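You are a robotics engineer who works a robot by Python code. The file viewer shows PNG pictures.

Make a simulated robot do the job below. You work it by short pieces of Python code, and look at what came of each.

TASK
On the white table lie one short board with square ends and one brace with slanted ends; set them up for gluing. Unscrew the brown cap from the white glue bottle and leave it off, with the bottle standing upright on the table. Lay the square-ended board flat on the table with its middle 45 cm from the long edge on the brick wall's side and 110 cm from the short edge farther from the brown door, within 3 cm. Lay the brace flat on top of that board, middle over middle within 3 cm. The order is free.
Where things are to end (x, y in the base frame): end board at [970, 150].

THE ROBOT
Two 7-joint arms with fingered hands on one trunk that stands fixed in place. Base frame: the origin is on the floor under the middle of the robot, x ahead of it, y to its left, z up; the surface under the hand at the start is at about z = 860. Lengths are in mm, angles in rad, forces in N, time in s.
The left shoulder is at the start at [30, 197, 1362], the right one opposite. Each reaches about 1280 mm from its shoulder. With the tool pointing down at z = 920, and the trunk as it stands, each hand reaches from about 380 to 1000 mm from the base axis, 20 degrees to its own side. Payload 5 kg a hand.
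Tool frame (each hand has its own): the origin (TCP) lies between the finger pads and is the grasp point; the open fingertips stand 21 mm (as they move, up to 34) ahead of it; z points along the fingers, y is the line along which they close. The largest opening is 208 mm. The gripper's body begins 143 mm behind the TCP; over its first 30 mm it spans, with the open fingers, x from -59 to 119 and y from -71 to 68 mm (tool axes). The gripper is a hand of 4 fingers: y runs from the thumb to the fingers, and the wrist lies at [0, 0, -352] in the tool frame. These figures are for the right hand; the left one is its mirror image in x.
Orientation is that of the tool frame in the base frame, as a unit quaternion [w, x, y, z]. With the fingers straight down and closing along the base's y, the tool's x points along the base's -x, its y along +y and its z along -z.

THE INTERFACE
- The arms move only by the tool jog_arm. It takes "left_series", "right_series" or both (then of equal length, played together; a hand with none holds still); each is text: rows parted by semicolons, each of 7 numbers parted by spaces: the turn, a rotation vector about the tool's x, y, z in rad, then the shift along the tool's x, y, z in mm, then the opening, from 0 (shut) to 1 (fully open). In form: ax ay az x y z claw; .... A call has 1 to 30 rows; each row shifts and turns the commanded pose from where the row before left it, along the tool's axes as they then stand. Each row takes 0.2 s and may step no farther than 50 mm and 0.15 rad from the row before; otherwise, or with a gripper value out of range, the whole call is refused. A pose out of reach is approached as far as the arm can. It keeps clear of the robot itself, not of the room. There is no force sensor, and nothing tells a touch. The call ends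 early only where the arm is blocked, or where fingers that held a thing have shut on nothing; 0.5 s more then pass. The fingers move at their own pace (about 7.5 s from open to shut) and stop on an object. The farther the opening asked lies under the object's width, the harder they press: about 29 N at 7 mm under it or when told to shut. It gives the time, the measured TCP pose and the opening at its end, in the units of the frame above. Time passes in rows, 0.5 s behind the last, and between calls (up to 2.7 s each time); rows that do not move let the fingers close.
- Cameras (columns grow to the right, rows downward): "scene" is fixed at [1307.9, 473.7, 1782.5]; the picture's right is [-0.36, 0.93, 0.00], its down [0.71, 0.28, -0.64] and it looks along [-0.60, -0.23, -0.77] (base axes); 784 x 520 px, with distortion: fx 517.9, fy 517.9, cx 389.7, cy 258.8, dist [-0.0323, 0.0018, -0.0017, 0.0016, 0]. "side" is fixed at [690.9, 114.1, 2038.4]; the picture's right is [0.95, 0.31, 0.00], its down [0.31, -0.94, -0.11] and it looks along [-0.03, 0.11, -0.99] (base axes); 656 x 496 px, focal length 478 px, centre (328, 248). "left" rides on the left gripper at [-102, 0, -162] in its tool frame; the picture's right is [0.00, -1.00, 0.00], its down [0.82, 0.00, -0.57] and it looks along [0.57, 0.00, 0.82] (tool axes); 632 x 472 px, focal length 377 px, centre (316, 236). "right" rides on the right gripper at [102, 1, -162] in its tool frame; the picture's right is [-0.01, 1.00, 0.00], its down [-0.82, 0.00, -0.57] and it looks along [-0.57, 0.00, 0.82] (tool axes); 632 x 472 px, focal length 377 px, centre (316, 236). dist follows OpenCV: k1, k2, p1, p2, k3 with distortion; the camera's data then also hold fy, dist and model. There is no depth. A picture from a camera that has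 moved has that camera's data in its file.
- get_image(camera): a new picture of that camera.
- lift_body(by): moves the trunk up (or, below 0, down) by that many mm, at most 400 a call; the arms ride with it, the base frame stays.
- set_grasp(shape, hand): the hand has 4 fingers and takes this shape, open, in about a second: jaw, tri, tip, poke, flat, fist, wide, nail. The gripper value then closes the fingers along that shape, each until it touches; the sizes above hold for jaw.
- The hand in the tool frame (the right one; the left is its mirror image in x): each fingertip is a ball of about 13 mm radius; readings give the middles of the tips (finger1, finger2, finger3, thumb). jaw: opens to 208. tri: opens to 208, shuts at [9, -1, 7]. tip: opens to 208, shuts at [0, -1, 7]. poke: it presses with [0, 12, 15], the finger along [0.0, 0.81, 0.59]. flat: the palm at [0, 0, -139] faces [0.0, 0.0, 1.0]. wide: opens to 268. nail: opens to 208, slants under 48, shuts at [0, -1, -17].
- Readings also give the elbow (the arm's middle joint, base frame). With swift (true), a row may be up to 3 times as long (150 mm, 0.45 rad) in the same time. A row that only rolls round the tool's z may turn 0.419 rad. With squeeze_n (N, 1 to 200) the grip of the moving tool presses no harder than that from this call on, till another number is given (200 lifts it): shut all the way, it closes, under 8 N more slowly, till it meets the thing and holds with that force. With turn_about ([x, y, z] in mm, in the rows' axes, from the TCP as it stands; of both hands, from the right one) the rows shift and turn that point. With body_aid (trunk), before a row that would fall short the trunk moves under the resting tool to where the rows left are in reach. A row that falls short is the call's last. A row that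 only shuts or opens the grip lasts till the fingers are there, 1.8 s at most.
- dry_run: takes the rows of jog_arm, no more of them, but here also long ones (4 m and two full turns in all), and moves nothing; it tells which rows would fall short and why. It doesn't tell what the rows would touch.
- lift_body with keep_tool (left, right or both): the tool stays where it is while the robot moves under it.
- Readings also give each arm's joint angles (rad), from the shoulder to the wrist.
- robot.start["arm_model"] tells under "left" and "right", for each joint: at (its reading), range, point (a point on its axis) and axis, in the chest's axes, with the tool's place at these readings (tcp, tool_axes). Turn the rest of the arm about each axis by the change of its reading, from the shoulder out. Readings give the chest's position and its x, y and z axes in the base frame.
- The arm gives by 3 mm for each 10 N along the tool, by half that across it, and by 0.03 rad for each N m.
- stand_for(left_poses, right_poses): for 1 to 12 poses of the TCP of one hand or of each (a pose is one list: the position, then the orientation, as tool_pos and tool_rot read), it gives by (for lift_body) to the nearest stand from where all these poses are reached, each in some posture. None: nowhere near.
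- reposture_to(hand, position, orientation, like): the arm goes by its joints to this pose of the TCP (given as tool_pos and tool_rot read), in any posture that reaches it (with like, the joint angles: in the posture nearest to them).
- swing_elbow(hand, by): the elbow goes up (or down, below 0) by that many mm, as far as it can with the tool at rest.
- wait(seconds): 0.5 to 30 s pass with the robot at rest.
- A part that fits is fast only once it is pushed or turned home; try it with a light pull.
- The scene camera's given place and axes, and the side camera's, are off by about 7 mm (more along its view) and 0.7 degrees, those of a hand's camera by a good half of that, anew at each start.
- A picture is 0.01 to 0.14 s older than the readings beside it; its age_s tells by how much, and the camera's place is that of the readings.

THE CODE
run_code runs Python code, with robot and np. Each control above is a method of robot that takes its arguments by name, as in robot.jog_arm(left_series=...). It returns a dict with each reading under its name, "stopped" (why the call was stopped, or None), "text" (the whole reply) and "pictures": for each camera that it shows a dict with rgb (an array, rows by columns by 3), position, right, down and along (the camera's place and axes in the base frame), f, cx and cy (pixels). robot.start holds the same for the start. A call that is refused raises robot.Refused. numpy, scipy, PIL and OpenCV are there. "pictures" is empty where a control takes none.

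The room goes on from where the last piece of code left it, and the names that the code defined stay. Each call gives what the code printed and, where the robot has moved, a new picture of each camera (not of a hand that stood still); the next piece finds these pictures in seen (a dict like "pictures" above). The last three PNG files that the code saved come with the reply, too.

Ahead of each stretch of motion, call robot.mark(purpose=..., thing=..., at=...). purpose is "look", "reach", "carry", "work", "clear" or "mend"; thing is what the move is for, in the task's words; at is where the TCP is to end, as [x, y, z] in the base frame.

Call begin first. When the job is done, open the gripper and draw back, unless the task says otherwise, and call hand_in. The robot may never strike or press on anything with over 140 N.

Request:
begin()

```text
The code runs in /workdir/runs/start0.
time: 0.0
left_tool_pos: [597.9, 467.2, 1174.8]
left_tool_rot: [-0.001, -0.001, 1.0, -0.002]
left_gripper_width: 208.1
left_shape: jaw
left_fingertips: [[-37.5, 116.8, 8.4], [-0.1, 116.7, 7.8], [37.3, 117.5, 7.9], [0.0, -120.1, 6.1]]
left_joint angles: [0.12, 0.332, -0.265, 1.784, -0.3, 0.929, 1.372]
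left_elbow: [224.9, 382.5, 1761.5]
right_tool_pos: [746.6, -97.6, 1179.4]
right_tool_rot: [0.0, 0.0, 1.0, 0.0]
right_gripper_width: 208.0
right_shape: jaw
right_fingertips: [[36.9, 116.2, 8.3], [0.0, 115.3, 8.8], [-37.1, 116.5, 9.0], [0.4, -118.8, 5.7]]
right_joint angles: [-0.079, 0.695, 0.201, 1.478, -0.524, 1.122, -1.066]
right_elbow: [367.7, -277.8, 1692.1]
trunk travel left (down, up): [-214.0, 276.0]
chest position: [4.9, 1.6, 1359.3]
chest axes: [[1.0, -0.0002, -0.004], [0.0002, 1.0, -0.0012], [0.004, 0.0012, 1.0]]
at 0 s; pictures: scene, right, left, side
```

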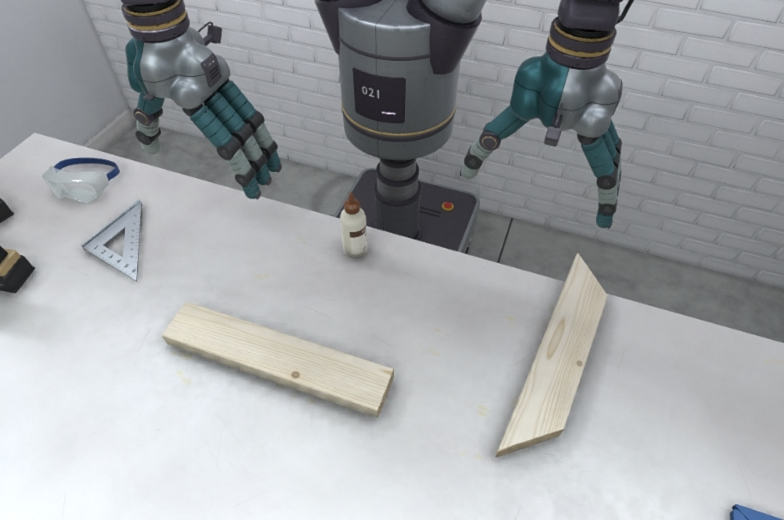

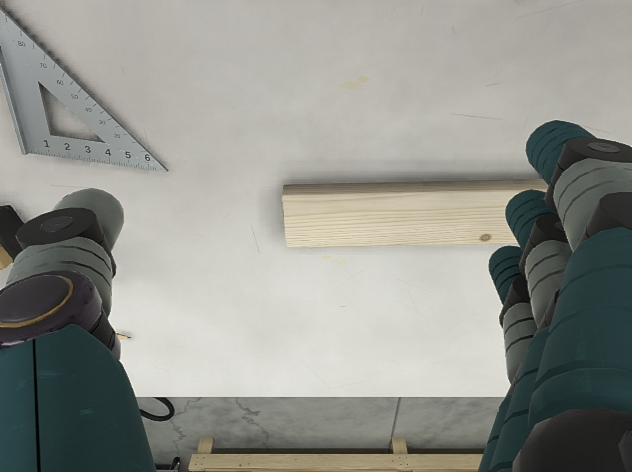

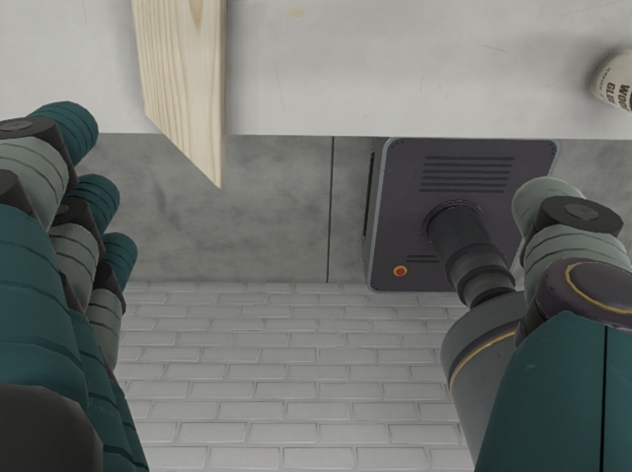

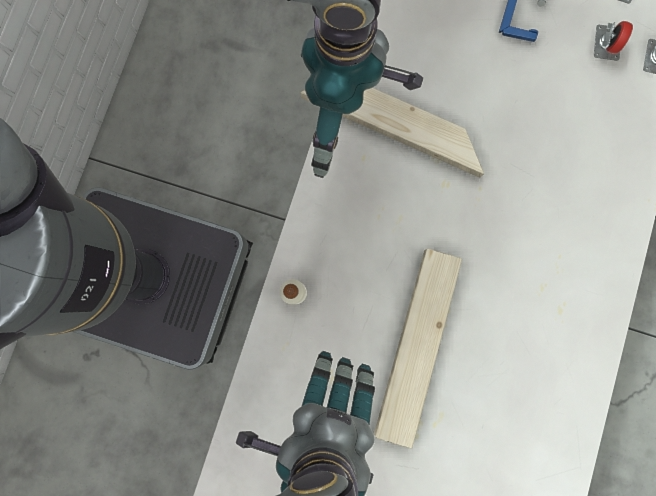

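```python
import numpy as np, cv2, json
from PIL import Image
S=robot.start
print([k for k in S.keys()])
P=S['pictures']
for k,v in P.items():
    print(k,{a:(b if a!='rgb' else b.shape) for a,b in v.items()})
print(json.dumps(S['arm_model'],default=lambda x:np.array(x).tolist()))
for k in ['scene','side']:
    im=Image.fromarray(P[k]['rgb']); im.resize((im.width*2,im.height*2),Image.LANCZOS).save(k+'0.png')
```

```text
['stopped', 'text', 'time', 'left_tool_pos', 'left_tool_rot', 'left_gripper_width', 'left_shape', 'left_fingertips', 'left_joint angles', 'left_elbow', 'right_tool_pos', 'right_tool_rot', 'right_gripper_width', 'right_shape', 'right_fingertips', 'right_joint angles', 'right_elbow', 'trunk travel left (down, up)', 'chest position', 'chest axes', 'pictures', 'arm_model']
scene {'position': array([1307.9,  473.7, 1782.5]), 'right': array([-0.3649,  0.9311,  0.    ]), 'down': array([ 0.7148,  0.2801, -0.6408]), 'along': array([-0.5966, -0.2338, -0.7677]), 'f': 517.9, 'cx': 389.7, 'cy': 258.8, 'fy': 517.9, 'dist': array([-0.0323,  0.0018, -0.0017,  0.0016,  0.    ]), 'model': 'radial', 'age_s': 0.047, 'rgb': (520, 784, 3)}
right {'position': array([ 643.2,  -96.6, 1341.8]), 'right': array([ 0.0043,  1.    , -0.0025]), 'down': array([ 0.8212, -0.0021,  0.5706]), 'along': array([ 0.5706, -0.0045, -0.8212]), 'f': 376.8, 'cx': 316.0, 'cy': 236.0, 'age_s': 0.055, 'rgb': (472, 632, 3)}
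left {'position': array([ 698.8,  469. , 1335. ]), 'right': array([ 3.5e-03, -1.0e+00,  3.0e-04]), 'down': array([-0.8203, -0.0027,  0.5719]), 'along': array([-0.5719, -0.0023, -0.8203]), 'f': 376.8, 'cx': 316.0, 'cy': 236.0, 'age_s': 0.025, 'rgb': (472, 632, 3)}
side {'position': array([ 690.9,  114.1, 2038.4]), 'right': array([0.9508, 0.3097, 0.    ]), 'down': array([ 0.3078, -0.9449, -0.1113]), 'along': array([-0.0345,  0.1058, -0.9938]), 'f': 478.1, 'cx': 328.0, 'cy': 248.0, 'age_s': 0.04, 'rgb': (496, 656, 3)}
{"left": {"at": [0.1199, 0.33196, -0.26581, 1.78285, -0.30037, 0.92817, 1.37148], "range": [[-2.25147, 2.25147], [-1.46608, 2.05949], [-2.56563, 2.56563], [0.03491, 2.56563], [-2.86234, 2.86234], [-2.00713, 2.00713], [-3.00197, 3.00197]], "point": [[25.2, 134.5, -165.2], [24.5, 195.3, 2.1], [70.5, 246.9, 127.8], [215.4, 377.8, 403.3], [348.3, 417.6, 352.5], [585.2, 465.3, 174.3], [585.7, 465.4, 104.3]], "axis": [[-0.0038, 0.3418, 0.9398], [-0.1183, 0.933, -0.3398], [-0.3201, -0.3598, -0.8764], [-0.361, 0.9016, -0.2383], [-0.7889, -0.159, 0.5936], [-0.1977, 0.9803, -0.0002], [-0.007, -0.0012, 1.0]], "slides": [false, false, false, false, false, false, false], "tcp": [587.7, 465.7, -177.9], "tool_axes": [[-1.0, 0.0003, -0.007], [0.0002, 1.0, 0.0012], [0.007, 0.0012, -1.0]]}, "right": {"at": [-0.07924, 0.69499, 0.19984, 1.47917, -0.5243, 1.1219, -1.06605], "range": [[-2.25147, 2.25147], [-1.46608, 2.05949], [-2.56563, 2.56563], [0.03491, 2.56563], [-2.86234, 2.86234], [-2.00713, 2.00713], [-3.00197, 3.00197]], "point": [[25.2, -137.2, -165.5], [24.5, -198.5, 1.6], [115.7, -229.5, 108.0], [360.2, -282.4, 334.8], [496.5, -231.9, 308.1], [734.3, -101.0, 179.6], [734.8, -100.9, 109.6]], "axis": [[0.0038, 0.344, -0.939], [-0.0806, 0.936, 0.3426], [0.6354, -0.2166, 0.7412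], [-0.2314, 0.8623, 0.4504], [0.7918, 0.4359, -0.4278], [-0.4833, 0.8754, -0.0025], [0.0072, 0.0011, -1.0]], "slides": [false, false, false, false, false, false, false], "tcp": [736.8, -100.6, -172.6], "tool_axes": [[-1.0, 0.0003, -0.0072], [0.0003, 1.0, 0.0011], [0.0072, 0.0011, -1.0]]}}
at 0 s; pictures: scene0.png, side0.png
```

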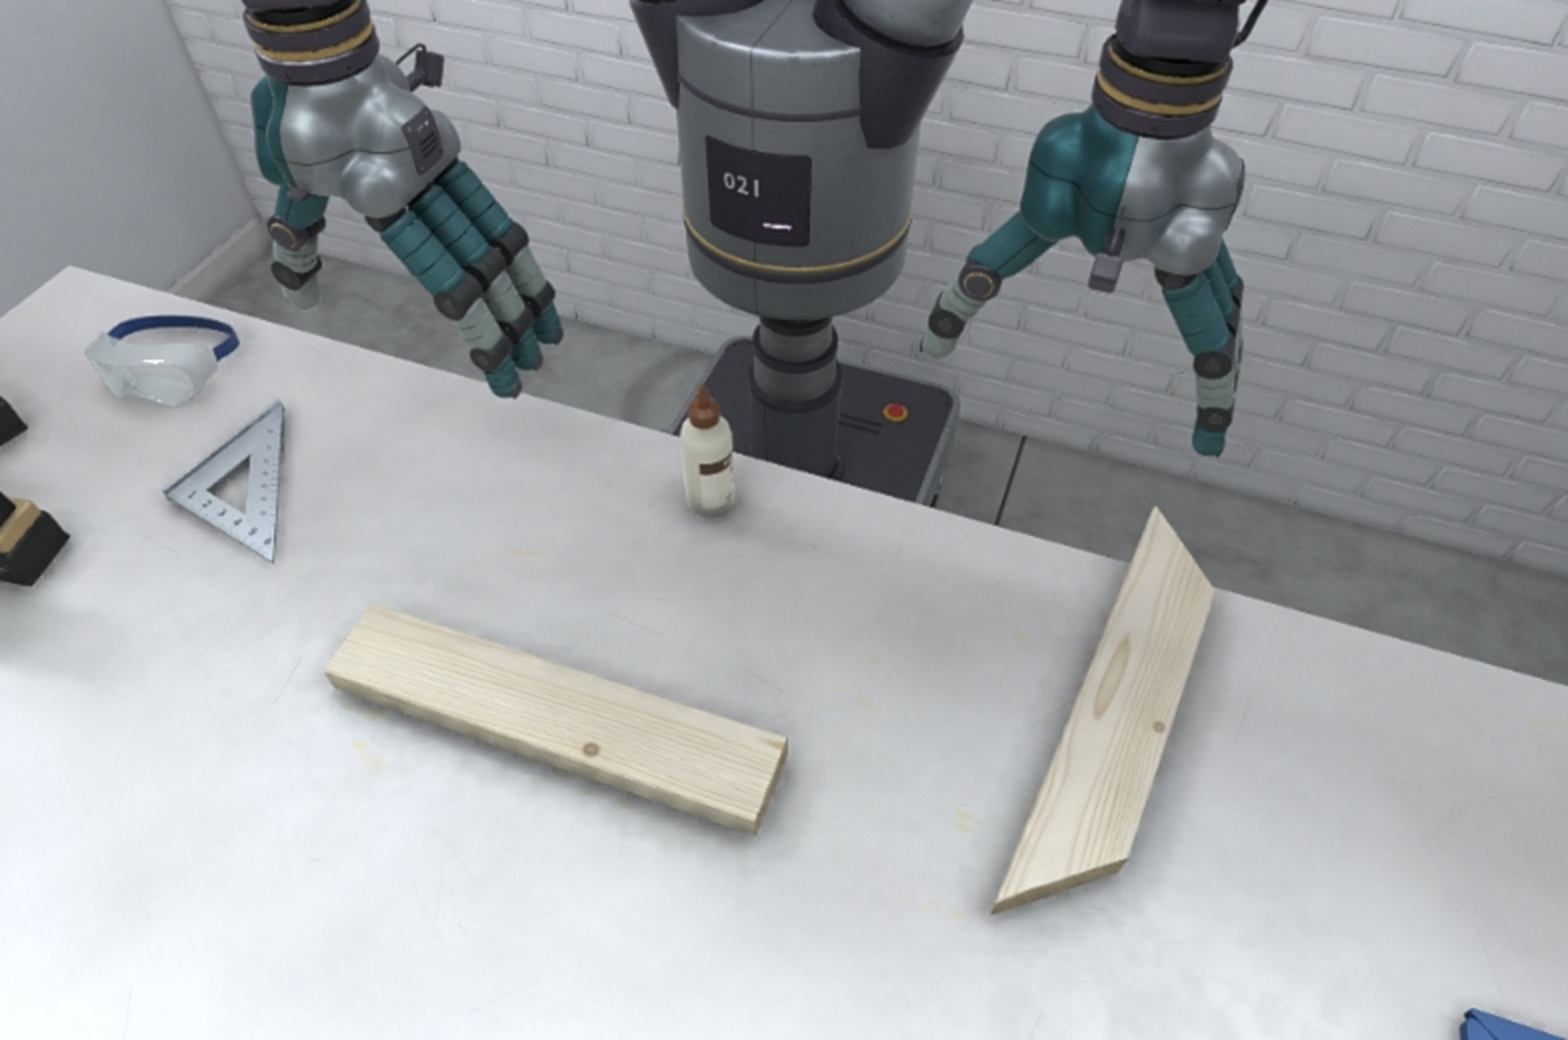

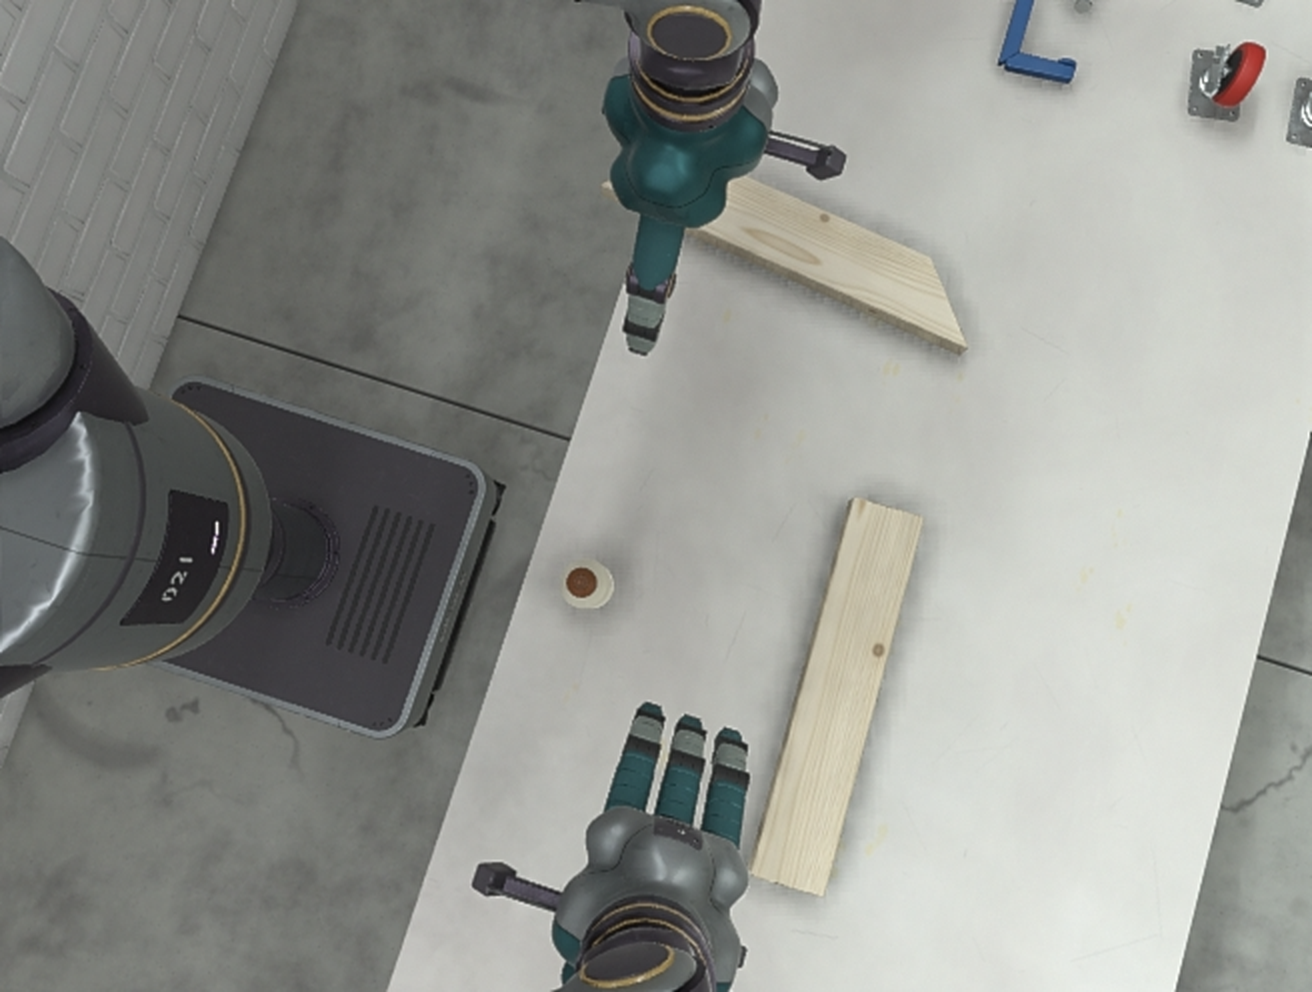

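```python
from scipy.spatial.transform import Rotation as Rot
from scipy.optimize import least_squares
def ray(c,u,v):
    x=(u-c['cx'])/c['f']; y=(v-c['cy'])/c.get('fy',c['f'])
    if 'dist' in c and c['dist'] is not None:
        K=np.array([[c['f'],0,c['cx']],[0,c.get('fy',c['f']),c['cy']],[0,0,1.]])
        x,y=cv2.undistortPoints(np.array([[[u,v]]],float),K,np.array(c['dist'],float))[0,0]
    d=x*np.array(c['right'])+y*np.array(c['down'])+np.array(c['along'])
    return np.array(c['position'],float),d/np.linalg.norm(d)
def onz(c,u,v,z):
    o,d=ray(c,u,v); return o+d*(z-o[2])/d[2]
def proj(c,p):
    p=np.atleast_2d(np.array(p,float))-c['position']
    q=np.stack([p@c['right'],p@c['down'],p@c['along']],1)
    x=q[:,0]/q[:,2];y=q[:,1]/q[:,2]
    if 'dist' in c and c['dist'] is not None:
        k1,k2,p1,p2,k3=c['dist']; r2=x*x+y*y; s=1+k1*r2+k2*r2*r2+k3*r2**3
        x,y=x*s+2*p1*x*y+p2*(r2+2*x*x), y*s+p1*(r2+2*y*y)+2*p2*x*y
    return np.stack([x*c['f']+c['cx'],y*c.get('fy',c['f'])+c['cy']],1).squeeze()
def tri(obs):
    A=np.zeros((3,3));b=np.zeros(3);R=[]
    for c,u,v in obs:
        o,d=ray(c,u,v);M=np.eye(3)-np.outer(d,d);A+=M;b+=M@o;R.append((o,M))
    p=np.linalg.solve(A,b)
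    return p,[round(float(np.linalg.norm(M@(p-o))),1) for o,M in R]
def crop(c,u0,v0,u1,v1,s,name=None,grid=10,pts=None):
    rgb=c['rgb']
    im=Image.fromarray(rgb).crop((u0,v0,u1,v1)).resize(((u1-u0)*s,(v1-v0)*s),Image.BICUBIC)
    a=np.array(im).copy()
    if grid:
        for u in range((u0//grid+1)*grid,u1,grid):
            x=int((u-u0+.5)*s); cv2.line(a,(x,0),(x,8),(255,0,0),1); cv2.putText(a,str(u),(x-12,20),0,0.38,(255,0,0),1)
            for v in range((v0//grid+1)*grid,v1,grid):
                y=int((v-v0+.5)*s); cv2.circle(a,(x,y),1,(255,0,0),-1)
        for v in range((v0//grid+1)*grid,v1,grid):
            y=int((v-v0+.5)*s); cv2.line(a,(0,y),(8,y),(255,0,0),1); cv2.putText(a,str(v),(10,y+4),0,0.38,(255,0,0),1)
    if pts is not None:
        for u,v in np.atleast_2d(pts):
            cv2.circle(a,(int((u-u0+.5)*s),int((v-v0+.5)*s)),2,(0,200,0),-1)
    if name: Image.fromarray(a).save(name)
    return a
crop(P['scene'],320,185,390,270,11,'a.png')
crop(P['side'],265,265,325,320,14,'b.png')
crop(P['left'],572,30,632,130,9,'c.png')
```

```text
at 0 s; pictures: a.png, b.png, c.png
```

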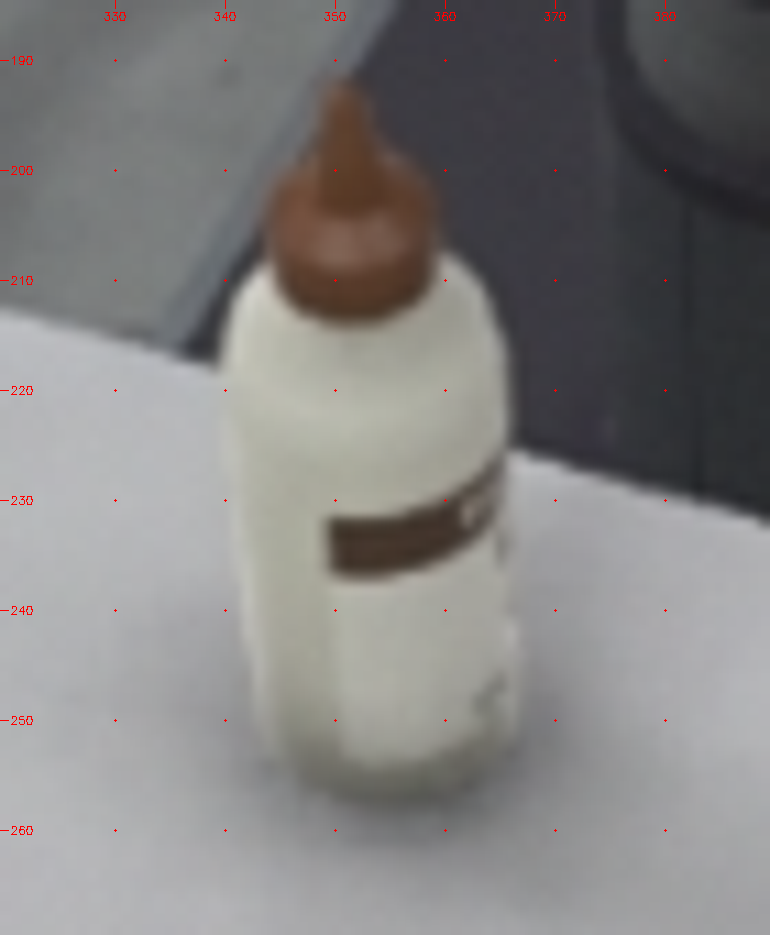

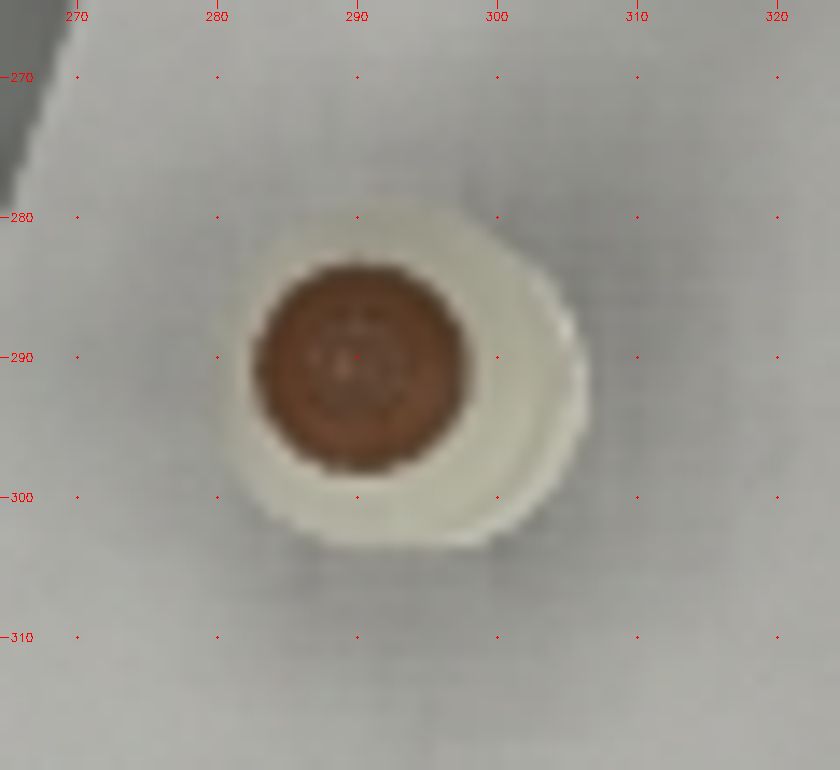

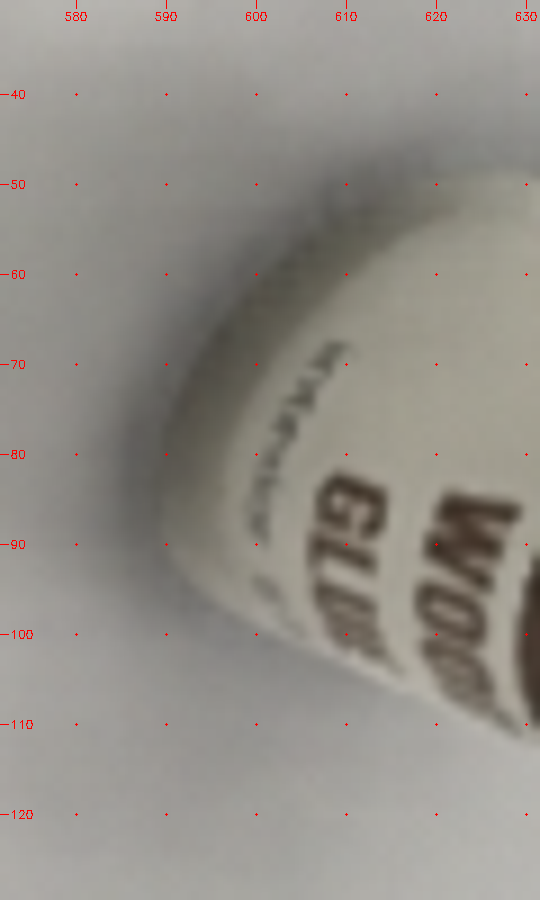

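```python
def mont(items,name,cols=4,h=20,s=9):
    ims=[]
    for c,u,v in items:
        a=crop(c,int(u)-h,int(v)-h,int(u)+h,int(v)+h,s); ims.append(a)
    while len(ims)%cols: ims.append(np.zeros_like(ims[0]))
    rows=[np.concatenate(ims[i:i+cols],1) for i in range(0,len(ims),cols)]
    Image.fromarray(np.concatenate(rows,0)).save(name)
sc,sd,L0,R0=P['scene'],P['side'],P['left'],P['right']
mont([(sc,186,303),(sc,164,338),(sc,378,410),(sc,393,370),(sd,377,437),(sd,412,447),(sd,461,258),(sd,427,250),(R0,284,190),(R0,287,246),(R0,486,237),(sc,295,374)],'a.png')
mont([(sc,578,255),(sc,607,294),(sc,563,430),(sc,497,453),(sd,303,93),(sd,466,129),(sd,483,174),(sd,412,109),(L0,220,186),(L0,146,114),(sc,579,363),(sd,439,325)],'b.png')
```

```text
at 0 s; pictures: a.png, b.png
```

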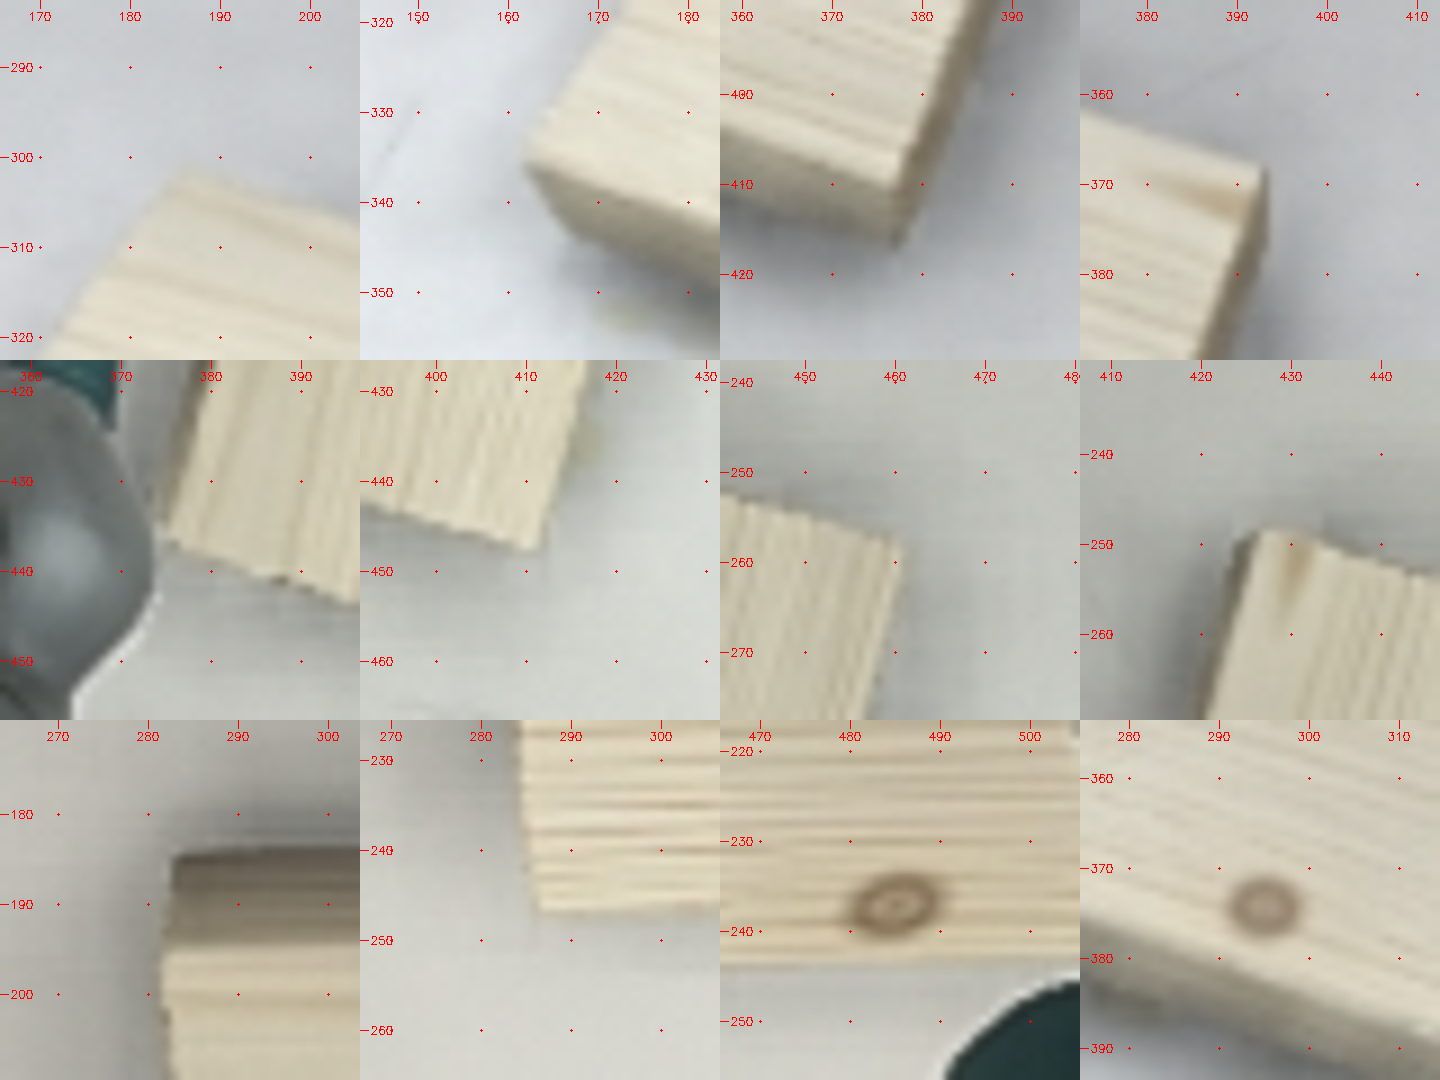

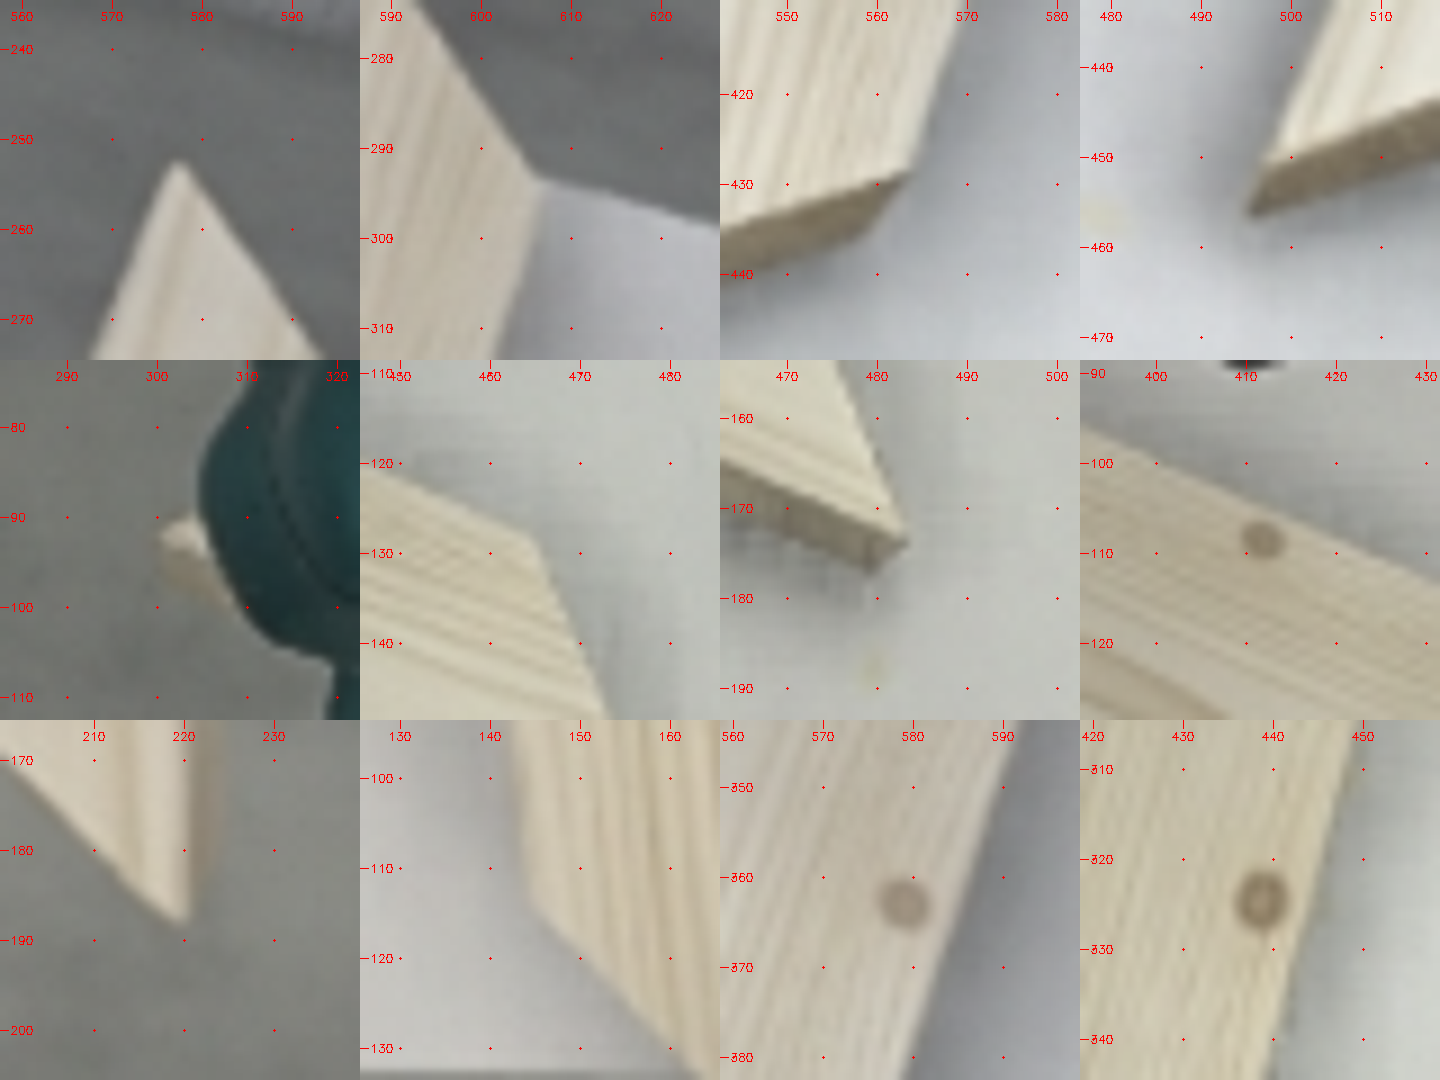

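```python
OBS={
'b_nr':[('sc',186,301.3),('sd',375.3,436.8),('R',281.5,195)],
'b_fr':[('sc',161.5,335.3),('sd',411.3,447.7),('R',286.3,247)],
'b_fl':[('sc',377,410.3),('sd',461.3,258)],
'b_nl':[('sc',393,368),('sd',426.5,247.8)],
'b_knot':[('sc',295,374.4),('sd',438.7,324.7),('R',485,237.2)],
'r_nt':[('sc',577.3,251.5),('sd',300,92),('L',220.3,188.7)],
'r_ns':[('sc',606.7,293.7),('L',144.5,114)],
'r_fs':[('sc',563.7,428.3),('sd',465,128.3)],
'r_ft':[('sc',496.5,450.7),('sd',483.7,174)],
'r_knot':[('sc',579,363.1),('sd',411.8,108.5)],
'r_ftb':[('sc',495,457),('sd',479.7,177.3)],
'tip':[('sc',350.7,192.8),('sd',289,290.3)],
}
CAM={'sc':sc,'sd':sd,'L':L0,'R':R0}
for k,o in OBS.items():
    p,e=tri([(CAM[c],u,v) for c,u,v in o]); print(k,p.round(1),e)
def qR(q): return Rot.from_quat([q[1],q[2],q[3],q[0]]).as_matrix()
def Rq(R):
    q=Rot.from_matrix(R).as_quat(); return [float(q[3]),float(q[0]),float(q[1]),float(q[2])]
def tips(r,h):
    return np.array(r[h+'_tool_pos'])+np.array(r[h+'_fingertips'])@qR(r[h+'_tool_rot']).T
T=np.vstack([tips(S,'left'),tips(S,'right')])
print(T)
a=crop(sc,120,110,300,210,7,'a.png',pts=proj(sc,T))
a=crop(sc,450,130,640,240,7,'b.png',pts=proj(sc,T))
a=crop(sd,295,130,385,190,9,pts=proj(sd,T));b=crop(sd,295,340,385,400,9,pts=proj(sd,T))
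Image.fromarray(np.concatenate([a,b],0)).save('c.png')
```

```text
b_nr [ 886.7 -145.8  901.1] [2.3, 2.7, 3.4]
b_fr [ 973.3 -143.8  899.2] [2.2, 2.1, 2.8]
b_fl [960.7 311.9 901.9] [1.2, 1.2]
b_nl [874.  308.9 906.2] [1.3, 1.3]
b_knot [952.8 142.8 901.9] [1.6, 2.1, 1.4]
r_nt [468.7 585.9 912.5] [6.3, 6.2, 7.5]
r_ns [572.5 656.4 928.6] [3.9, 3.9]
r_fs [877.8 624.  907.2] [5.0, 5.0]
r_ft [954.7 527.2 902.1] [2.5, 2.5]
r_knot [739.5 630.7 907.8] [3.9, 3.9]
r_ftb [954.4 528.4 870.8] [3.7, 3.7]
tip [ 607.2  112.  1053.8] [1.0, 1.0]
[[ 635.14901791  584.04006496 1165.85797085]
 [ 597.7505655   583.86781719 1166.5333138 ]
 [ 560.34891231  584.59275904 1166.50506557]
 [ 598.12850343  347.07678894 1169.18021792]
 [ 709.7          18.6        1171.1       ]
 [ 746.6          17.7        1170.6       ]
 [ 783.7          18.9        1170.4       ]
 [ 746.2        -216.4        1173.7       ]]
at 0 s; pictures: a.png, b.png, c.png
```

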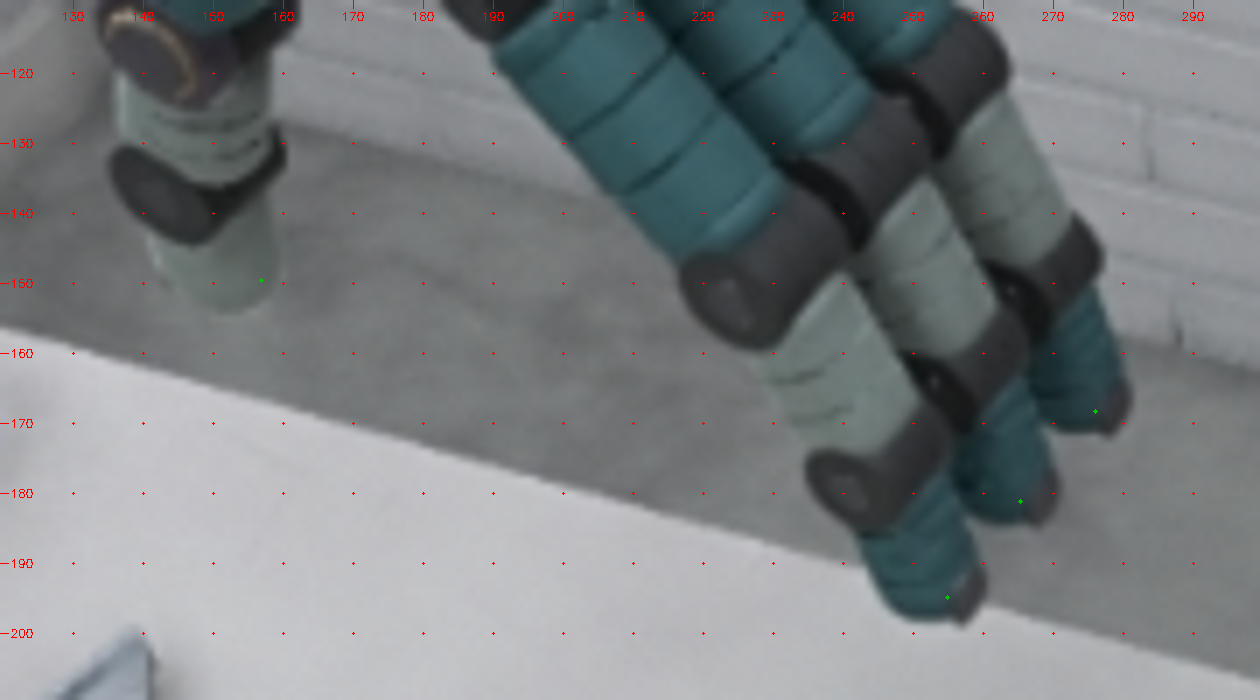

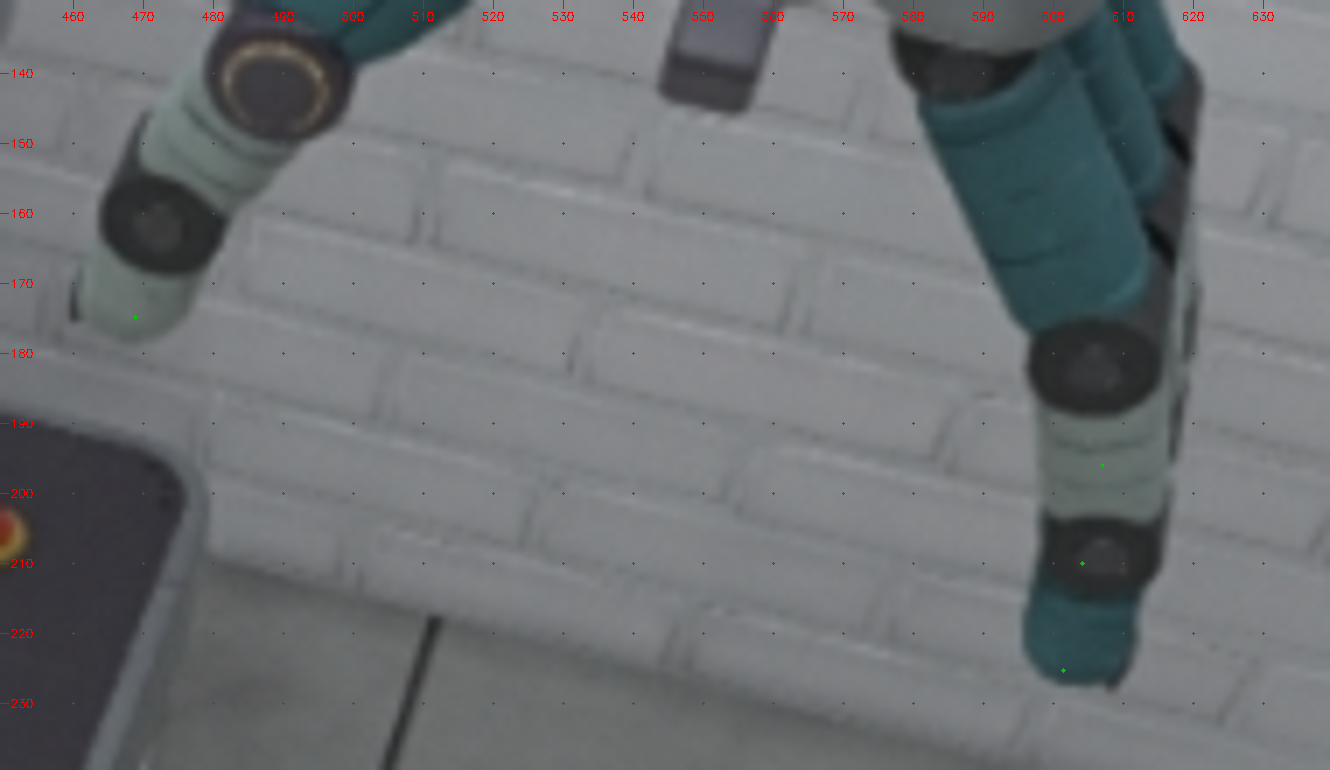

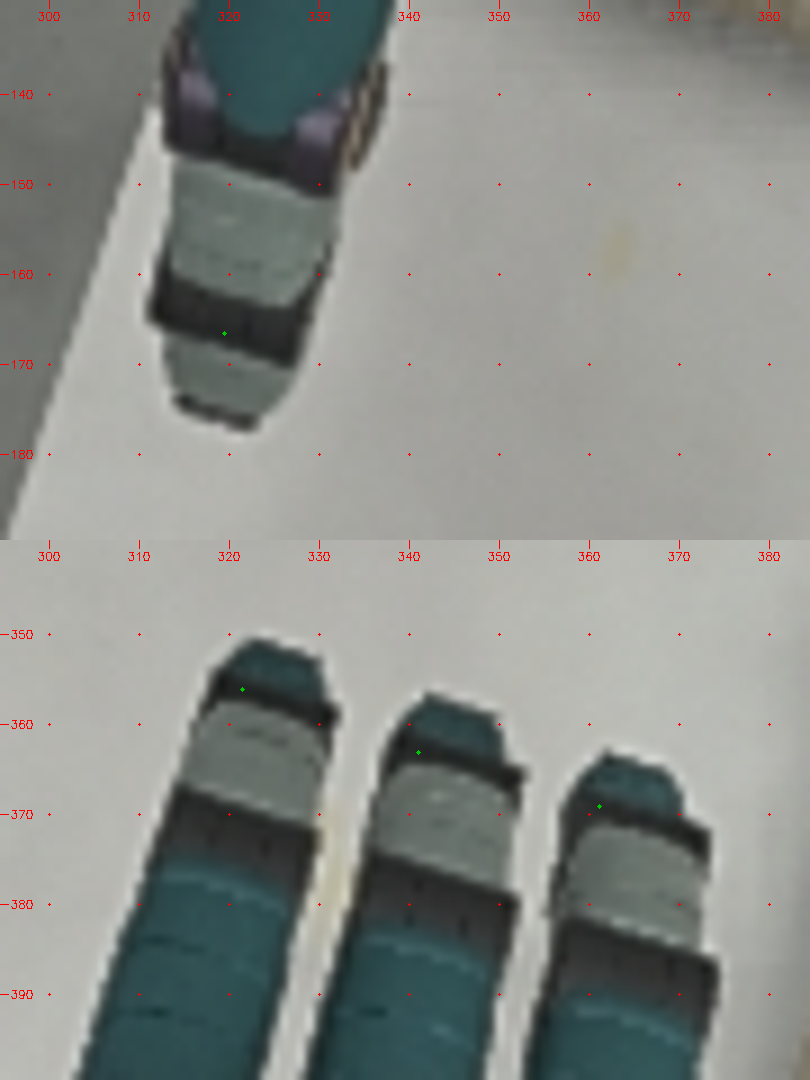

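```python
a=crop(L0,0,85,160,285,4,pts=proj(L0,T[:4]),grid=20);b=crop(L0,472,85,632,285,4,pts=proj(L0,T[:4]),grid=20)
Image.fromarray(np.concatenate([a,b],1)).save('a.png')
a=crop(R0,0,100,160,300,4,pts=proj(R0,T[4:]),grid=20);b=crop(R0,472,100,632,300,4,pts=proj(R0,T[4:]),grid=20)
Image.fromarray(np.concatenate([a,b],1)).save('b.png')
print(proj(L0,T[:4]),proj(R0,T[4:]))
mont([(sc,140,200),(sc,82,246),(sc,136,280),(R0,168,171),(R0,22,153),(sc,447,206),(L0,400,271),(sd,97,198)],'c.png')
```

```text
[[ 67.54955628 139.41084487]
 [ 94.07746321 209.49877309]
 [114.47628238 265.32251015]
 [552.17702557 212.82891402]] [[561.91549646 144.70185619]
 [533.99329337 211.36644755]
 [515.22349831 265.63616789]
 [ 88.91940224 214.84035436]]
at 0 s; pictures: a.png, b.png, c.png
```

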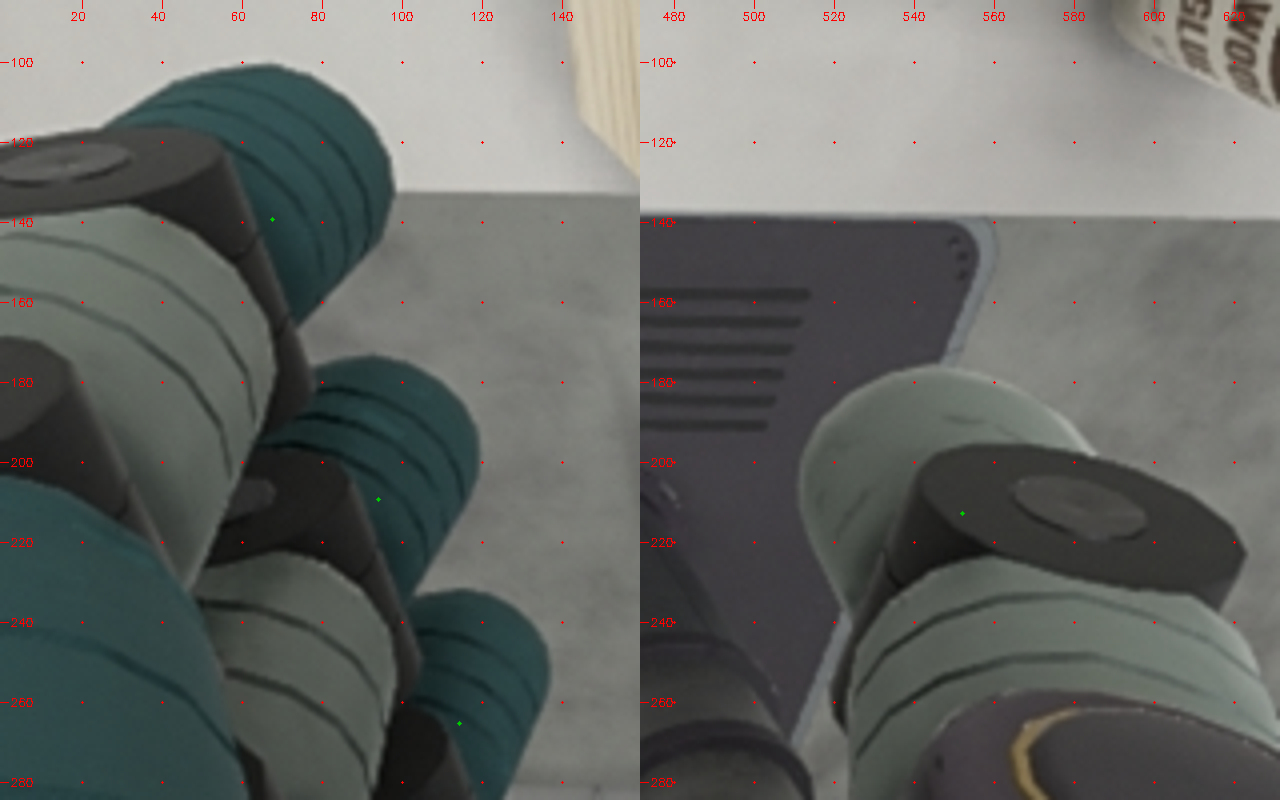

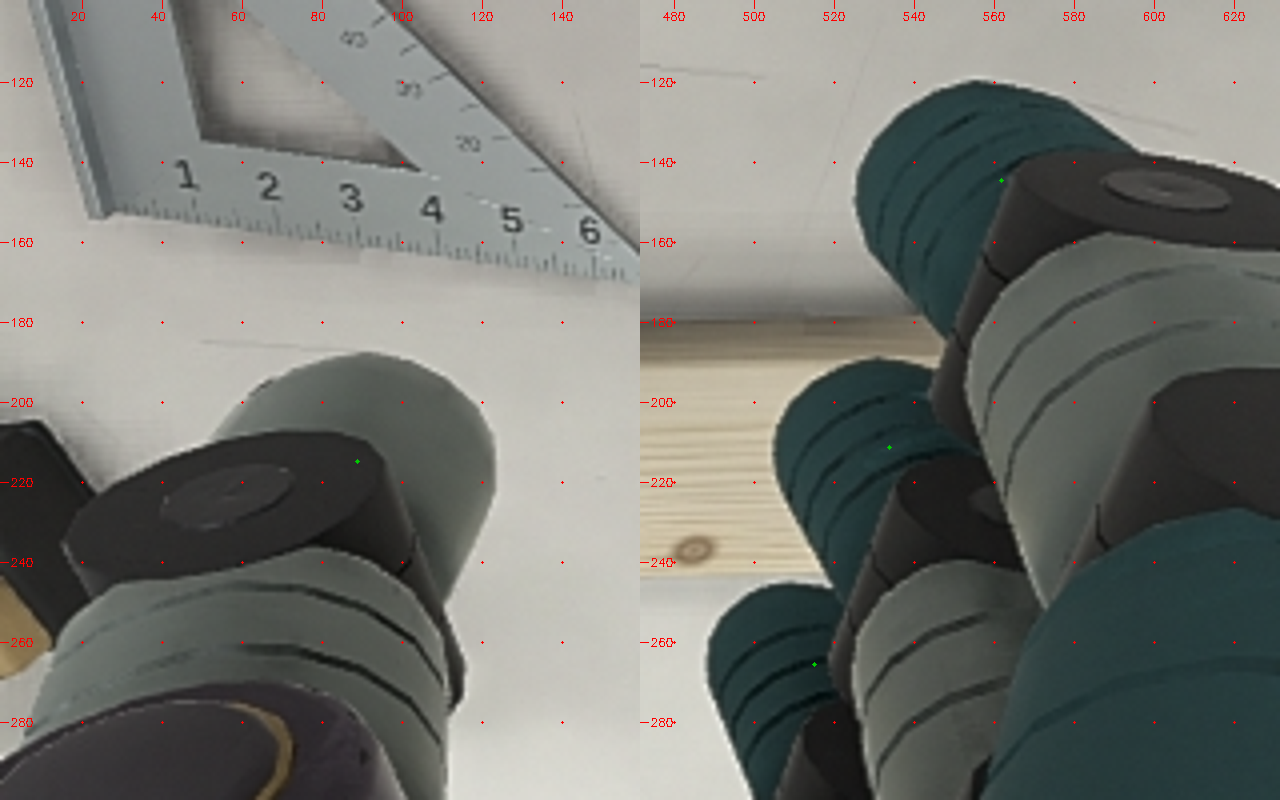

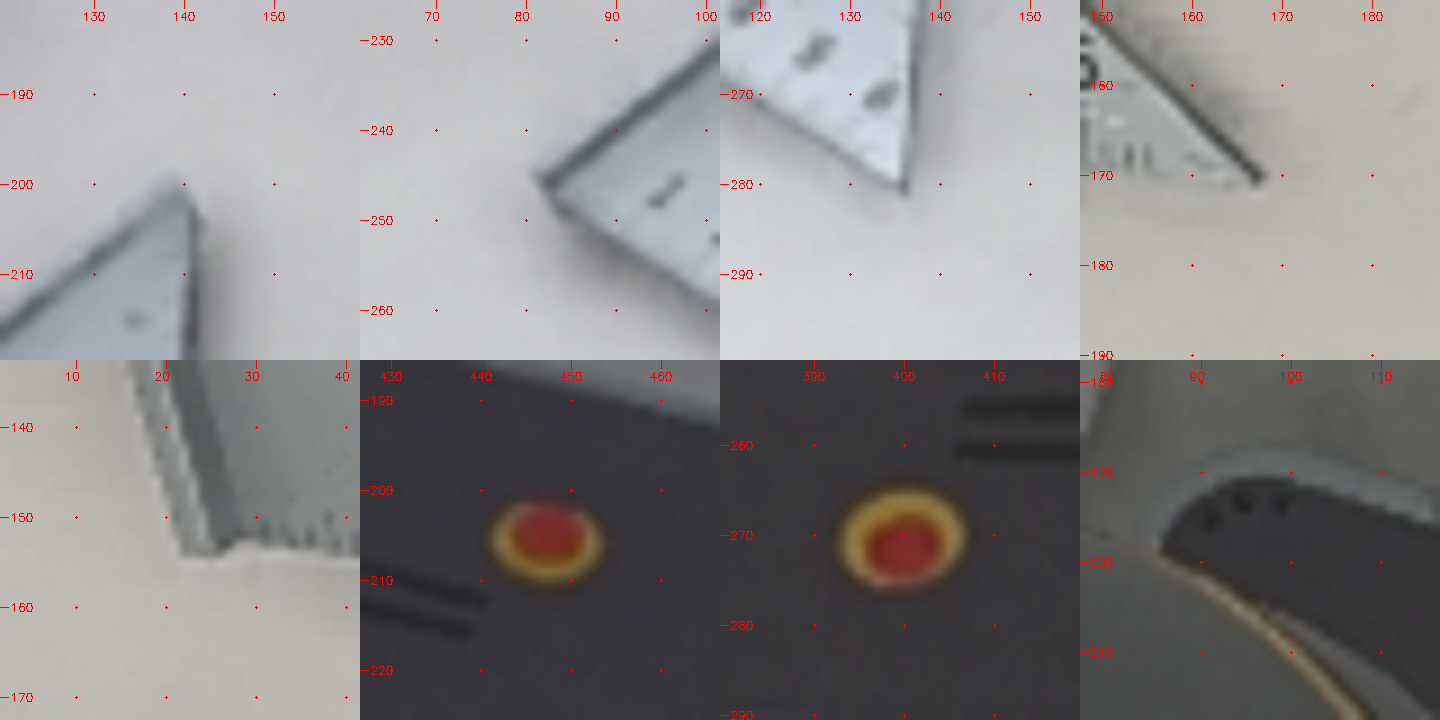

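```python
def corr(c,x):
    B=np.stack([c['right'],c['down'],c['along']],1).astype(float)
    U,_,Vt=np.linalg.svd(B);B=U@Vt
    B2=B@Rot.from_rotvec(x[3:6]).as_matrix()
    d=dict(c); d['position']=np.array(c['position'])+B@x[:3]; d['right'],d['down'],d['along']=B2.T
    return d
OBS['sq']=[('sc',136,281),('R',168.5,171.3)]
OBS['estop']=[('sc',447.3,205.7),('L',399.8,270.3)]
KN=[('sc',T[7],151.5,146.5,1.2),('sc',T[6],252.5,190.8,1.2),('sc',T[5],263,177.5,1.2),('sc',T[4],274,164.5,1.2),('sc',T[3],468.5,170.8,1.2),('sc',T[0],603.7,219.7,1.2),
('sd',T[3],319.8,168.5,1.2),('sd',T[4],323.8,358,1.2),('sd',T[5],343.8,364.5,1.2),('sd',T[6],364,370.7,1.2),
('L',T[0],65,130,2.5),('L',T[1],90.5,198.5,2.5),('L',T[2],111.5,254.3,2.5),('L',T[3],543,203,3),
('R',T[4],559,149,2.5),('R',T[5],534,214,2.5),('R',T[6],513.5,267.4,2.5),('R',T[7],91.5,214.5,3)]
GRP={'sc':0,'sd':1,'L':2,'R':3}
top=['b_nr','b_fr','b_fl','b_nl','b_knot','r_nt','r_ns','r_fs','r_ft','r_knot']
def ba(extra=None):
    names=list(OBS)
    x0=np.concatenate([np.zeros(24),[900]]+[tri([(CAM[c],u,v) for c,u,v in OBS[k]])[0] for k in names])
    def f(x):
        r=[]
        C={k:corr(CAM[k],x[6*GRP[k]:6*GRP[k]+6]) for k in CAM}
        for g in range(4):
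            s=1 if g<2 else .6
            r+=list(x[6*g:6*g+3]/(np.array([5,5,8])*s))+list(x[6*g+3:6*g+6]/(0.008*s))
        pts={k:x[25+3*i:28+3*i] for i,k in enumerate(names)}
        for k in names:
            for c,u,v in OBS[k]: r+=list((proj(C[c],pts[k])-[u,v])/0.6)
            if k in top: r.append((pts[k][2]-x[24])/0.5)
        for c,p,u,v,s in KN: r+=list((proj(C[c],p)-[u,v])/s)
        if extra: r+=extra(pts,C)
        return np.array(r)
    s=least_squares(f,x0,x_scale='jac',loss='soft_l1',f_scale=2)
    x=s.x
    sig=np.sqrt(np.diag(np.linalg.inv(s.jac.T@s.jac)))
    print('cost',s.cost,len(s.fun)-len(x)); print(x[:24].reshape(4,6).round(4)); print('top',x[24],sig[24])
    pts={k:x[25+3*i:28+3*i] for i,k in enumerate(names)}
    for i,k in enumerate(names): print(k,pts[k].round(1),sig[25+3*i:28+3*i].round(1))
    return x[:24].reshape(4,6),pts
np.set_printoptions(suppress=True,linewidth=150)
CX,PT=ba()
def cc(name,c): return corr(c,CX[{'scene':0,'side':1,'left':2,'right':3}[name]])
scc,sdc,Lc,Rc=cc('scene',sc),cc('side',sd),cc('left',L0),cc('right',R0)
for z in (860,):
    print('edge',onz(sdc,284,219,z),onz(sdc,194,495,z),onz(scc,340,218,z),onz(scc,783,341,z),onz(scc,35,133,z),onz(Lc,300,135,z),onz(sdc,590,495,z))
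```

```text
cost 11.305448041227073 67
[[-2.127   0.8659 10.9823 -0.0058  0.0031  0.0086]
 [-3.1049 -1.4759 -1.8455  0.0017  0.0005  0.0056]
 [ 2.085   4.484  -2.3046 -0.0043  0.0031 -0.0011]
 [-0.1281 -0.6215 -1.9587  0.0003 -0.0005 -0.0046]]
top 897.1959401992643 1.9142683242621232
b_nr [ 884.6 -145.5  897.1] [1.3 1.3 2. ]
b_fr [ 971.1 -143.1  897.1] [1.5 1.4 1.9]
b_fl [961.2 312.1 897.1] [1.4 1.3 2. ]
b_nl [873.8 309.7 897.2] [1.3 1.3 2. ]
b_knot [952.2 143.8 897.3] [1.3 1.2 1.9]
r_nt [461.2 590.7 897.2] [1.9 1.4 2. ]
r_ns [558.4 665.2 897.3] [1.6 1.7 2. ]
r_fs [878.9 626.5 897.3] [1.6 1.8 2. ]
r_ft [956.5 527.3 897.1] [1.5 1.7 2. ]
r_knot [740.4 633.9 897.2] [1.7 1.8 2. ]
r_ftb [955.8 529.1 864.1] [1.6 1.7 3.6]
tip [ 602.2  113.4 1039.4] [1.6 1.2 2.7]
sq [ 864.6 -303.1  866.5] [1.7 2.2 3. ]
estop [-258.7  130.7  213. ] [43.2 11.8 45.9]
edge [519.39251431 278.15382948 860.        ] [ 524.47968642 -409.41437943  860.        ] [522.13304051  37.83180189 860.        ] [ 520.08356147 1027.68623468  860.        ] [ 523.94656686 -947.11065     860.        ] [520.67393646 485.685671   860.        ] [1409.73035523 -126.49069068  860.        ]
at 0 s; pictures: none, as the robot has not moved
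```

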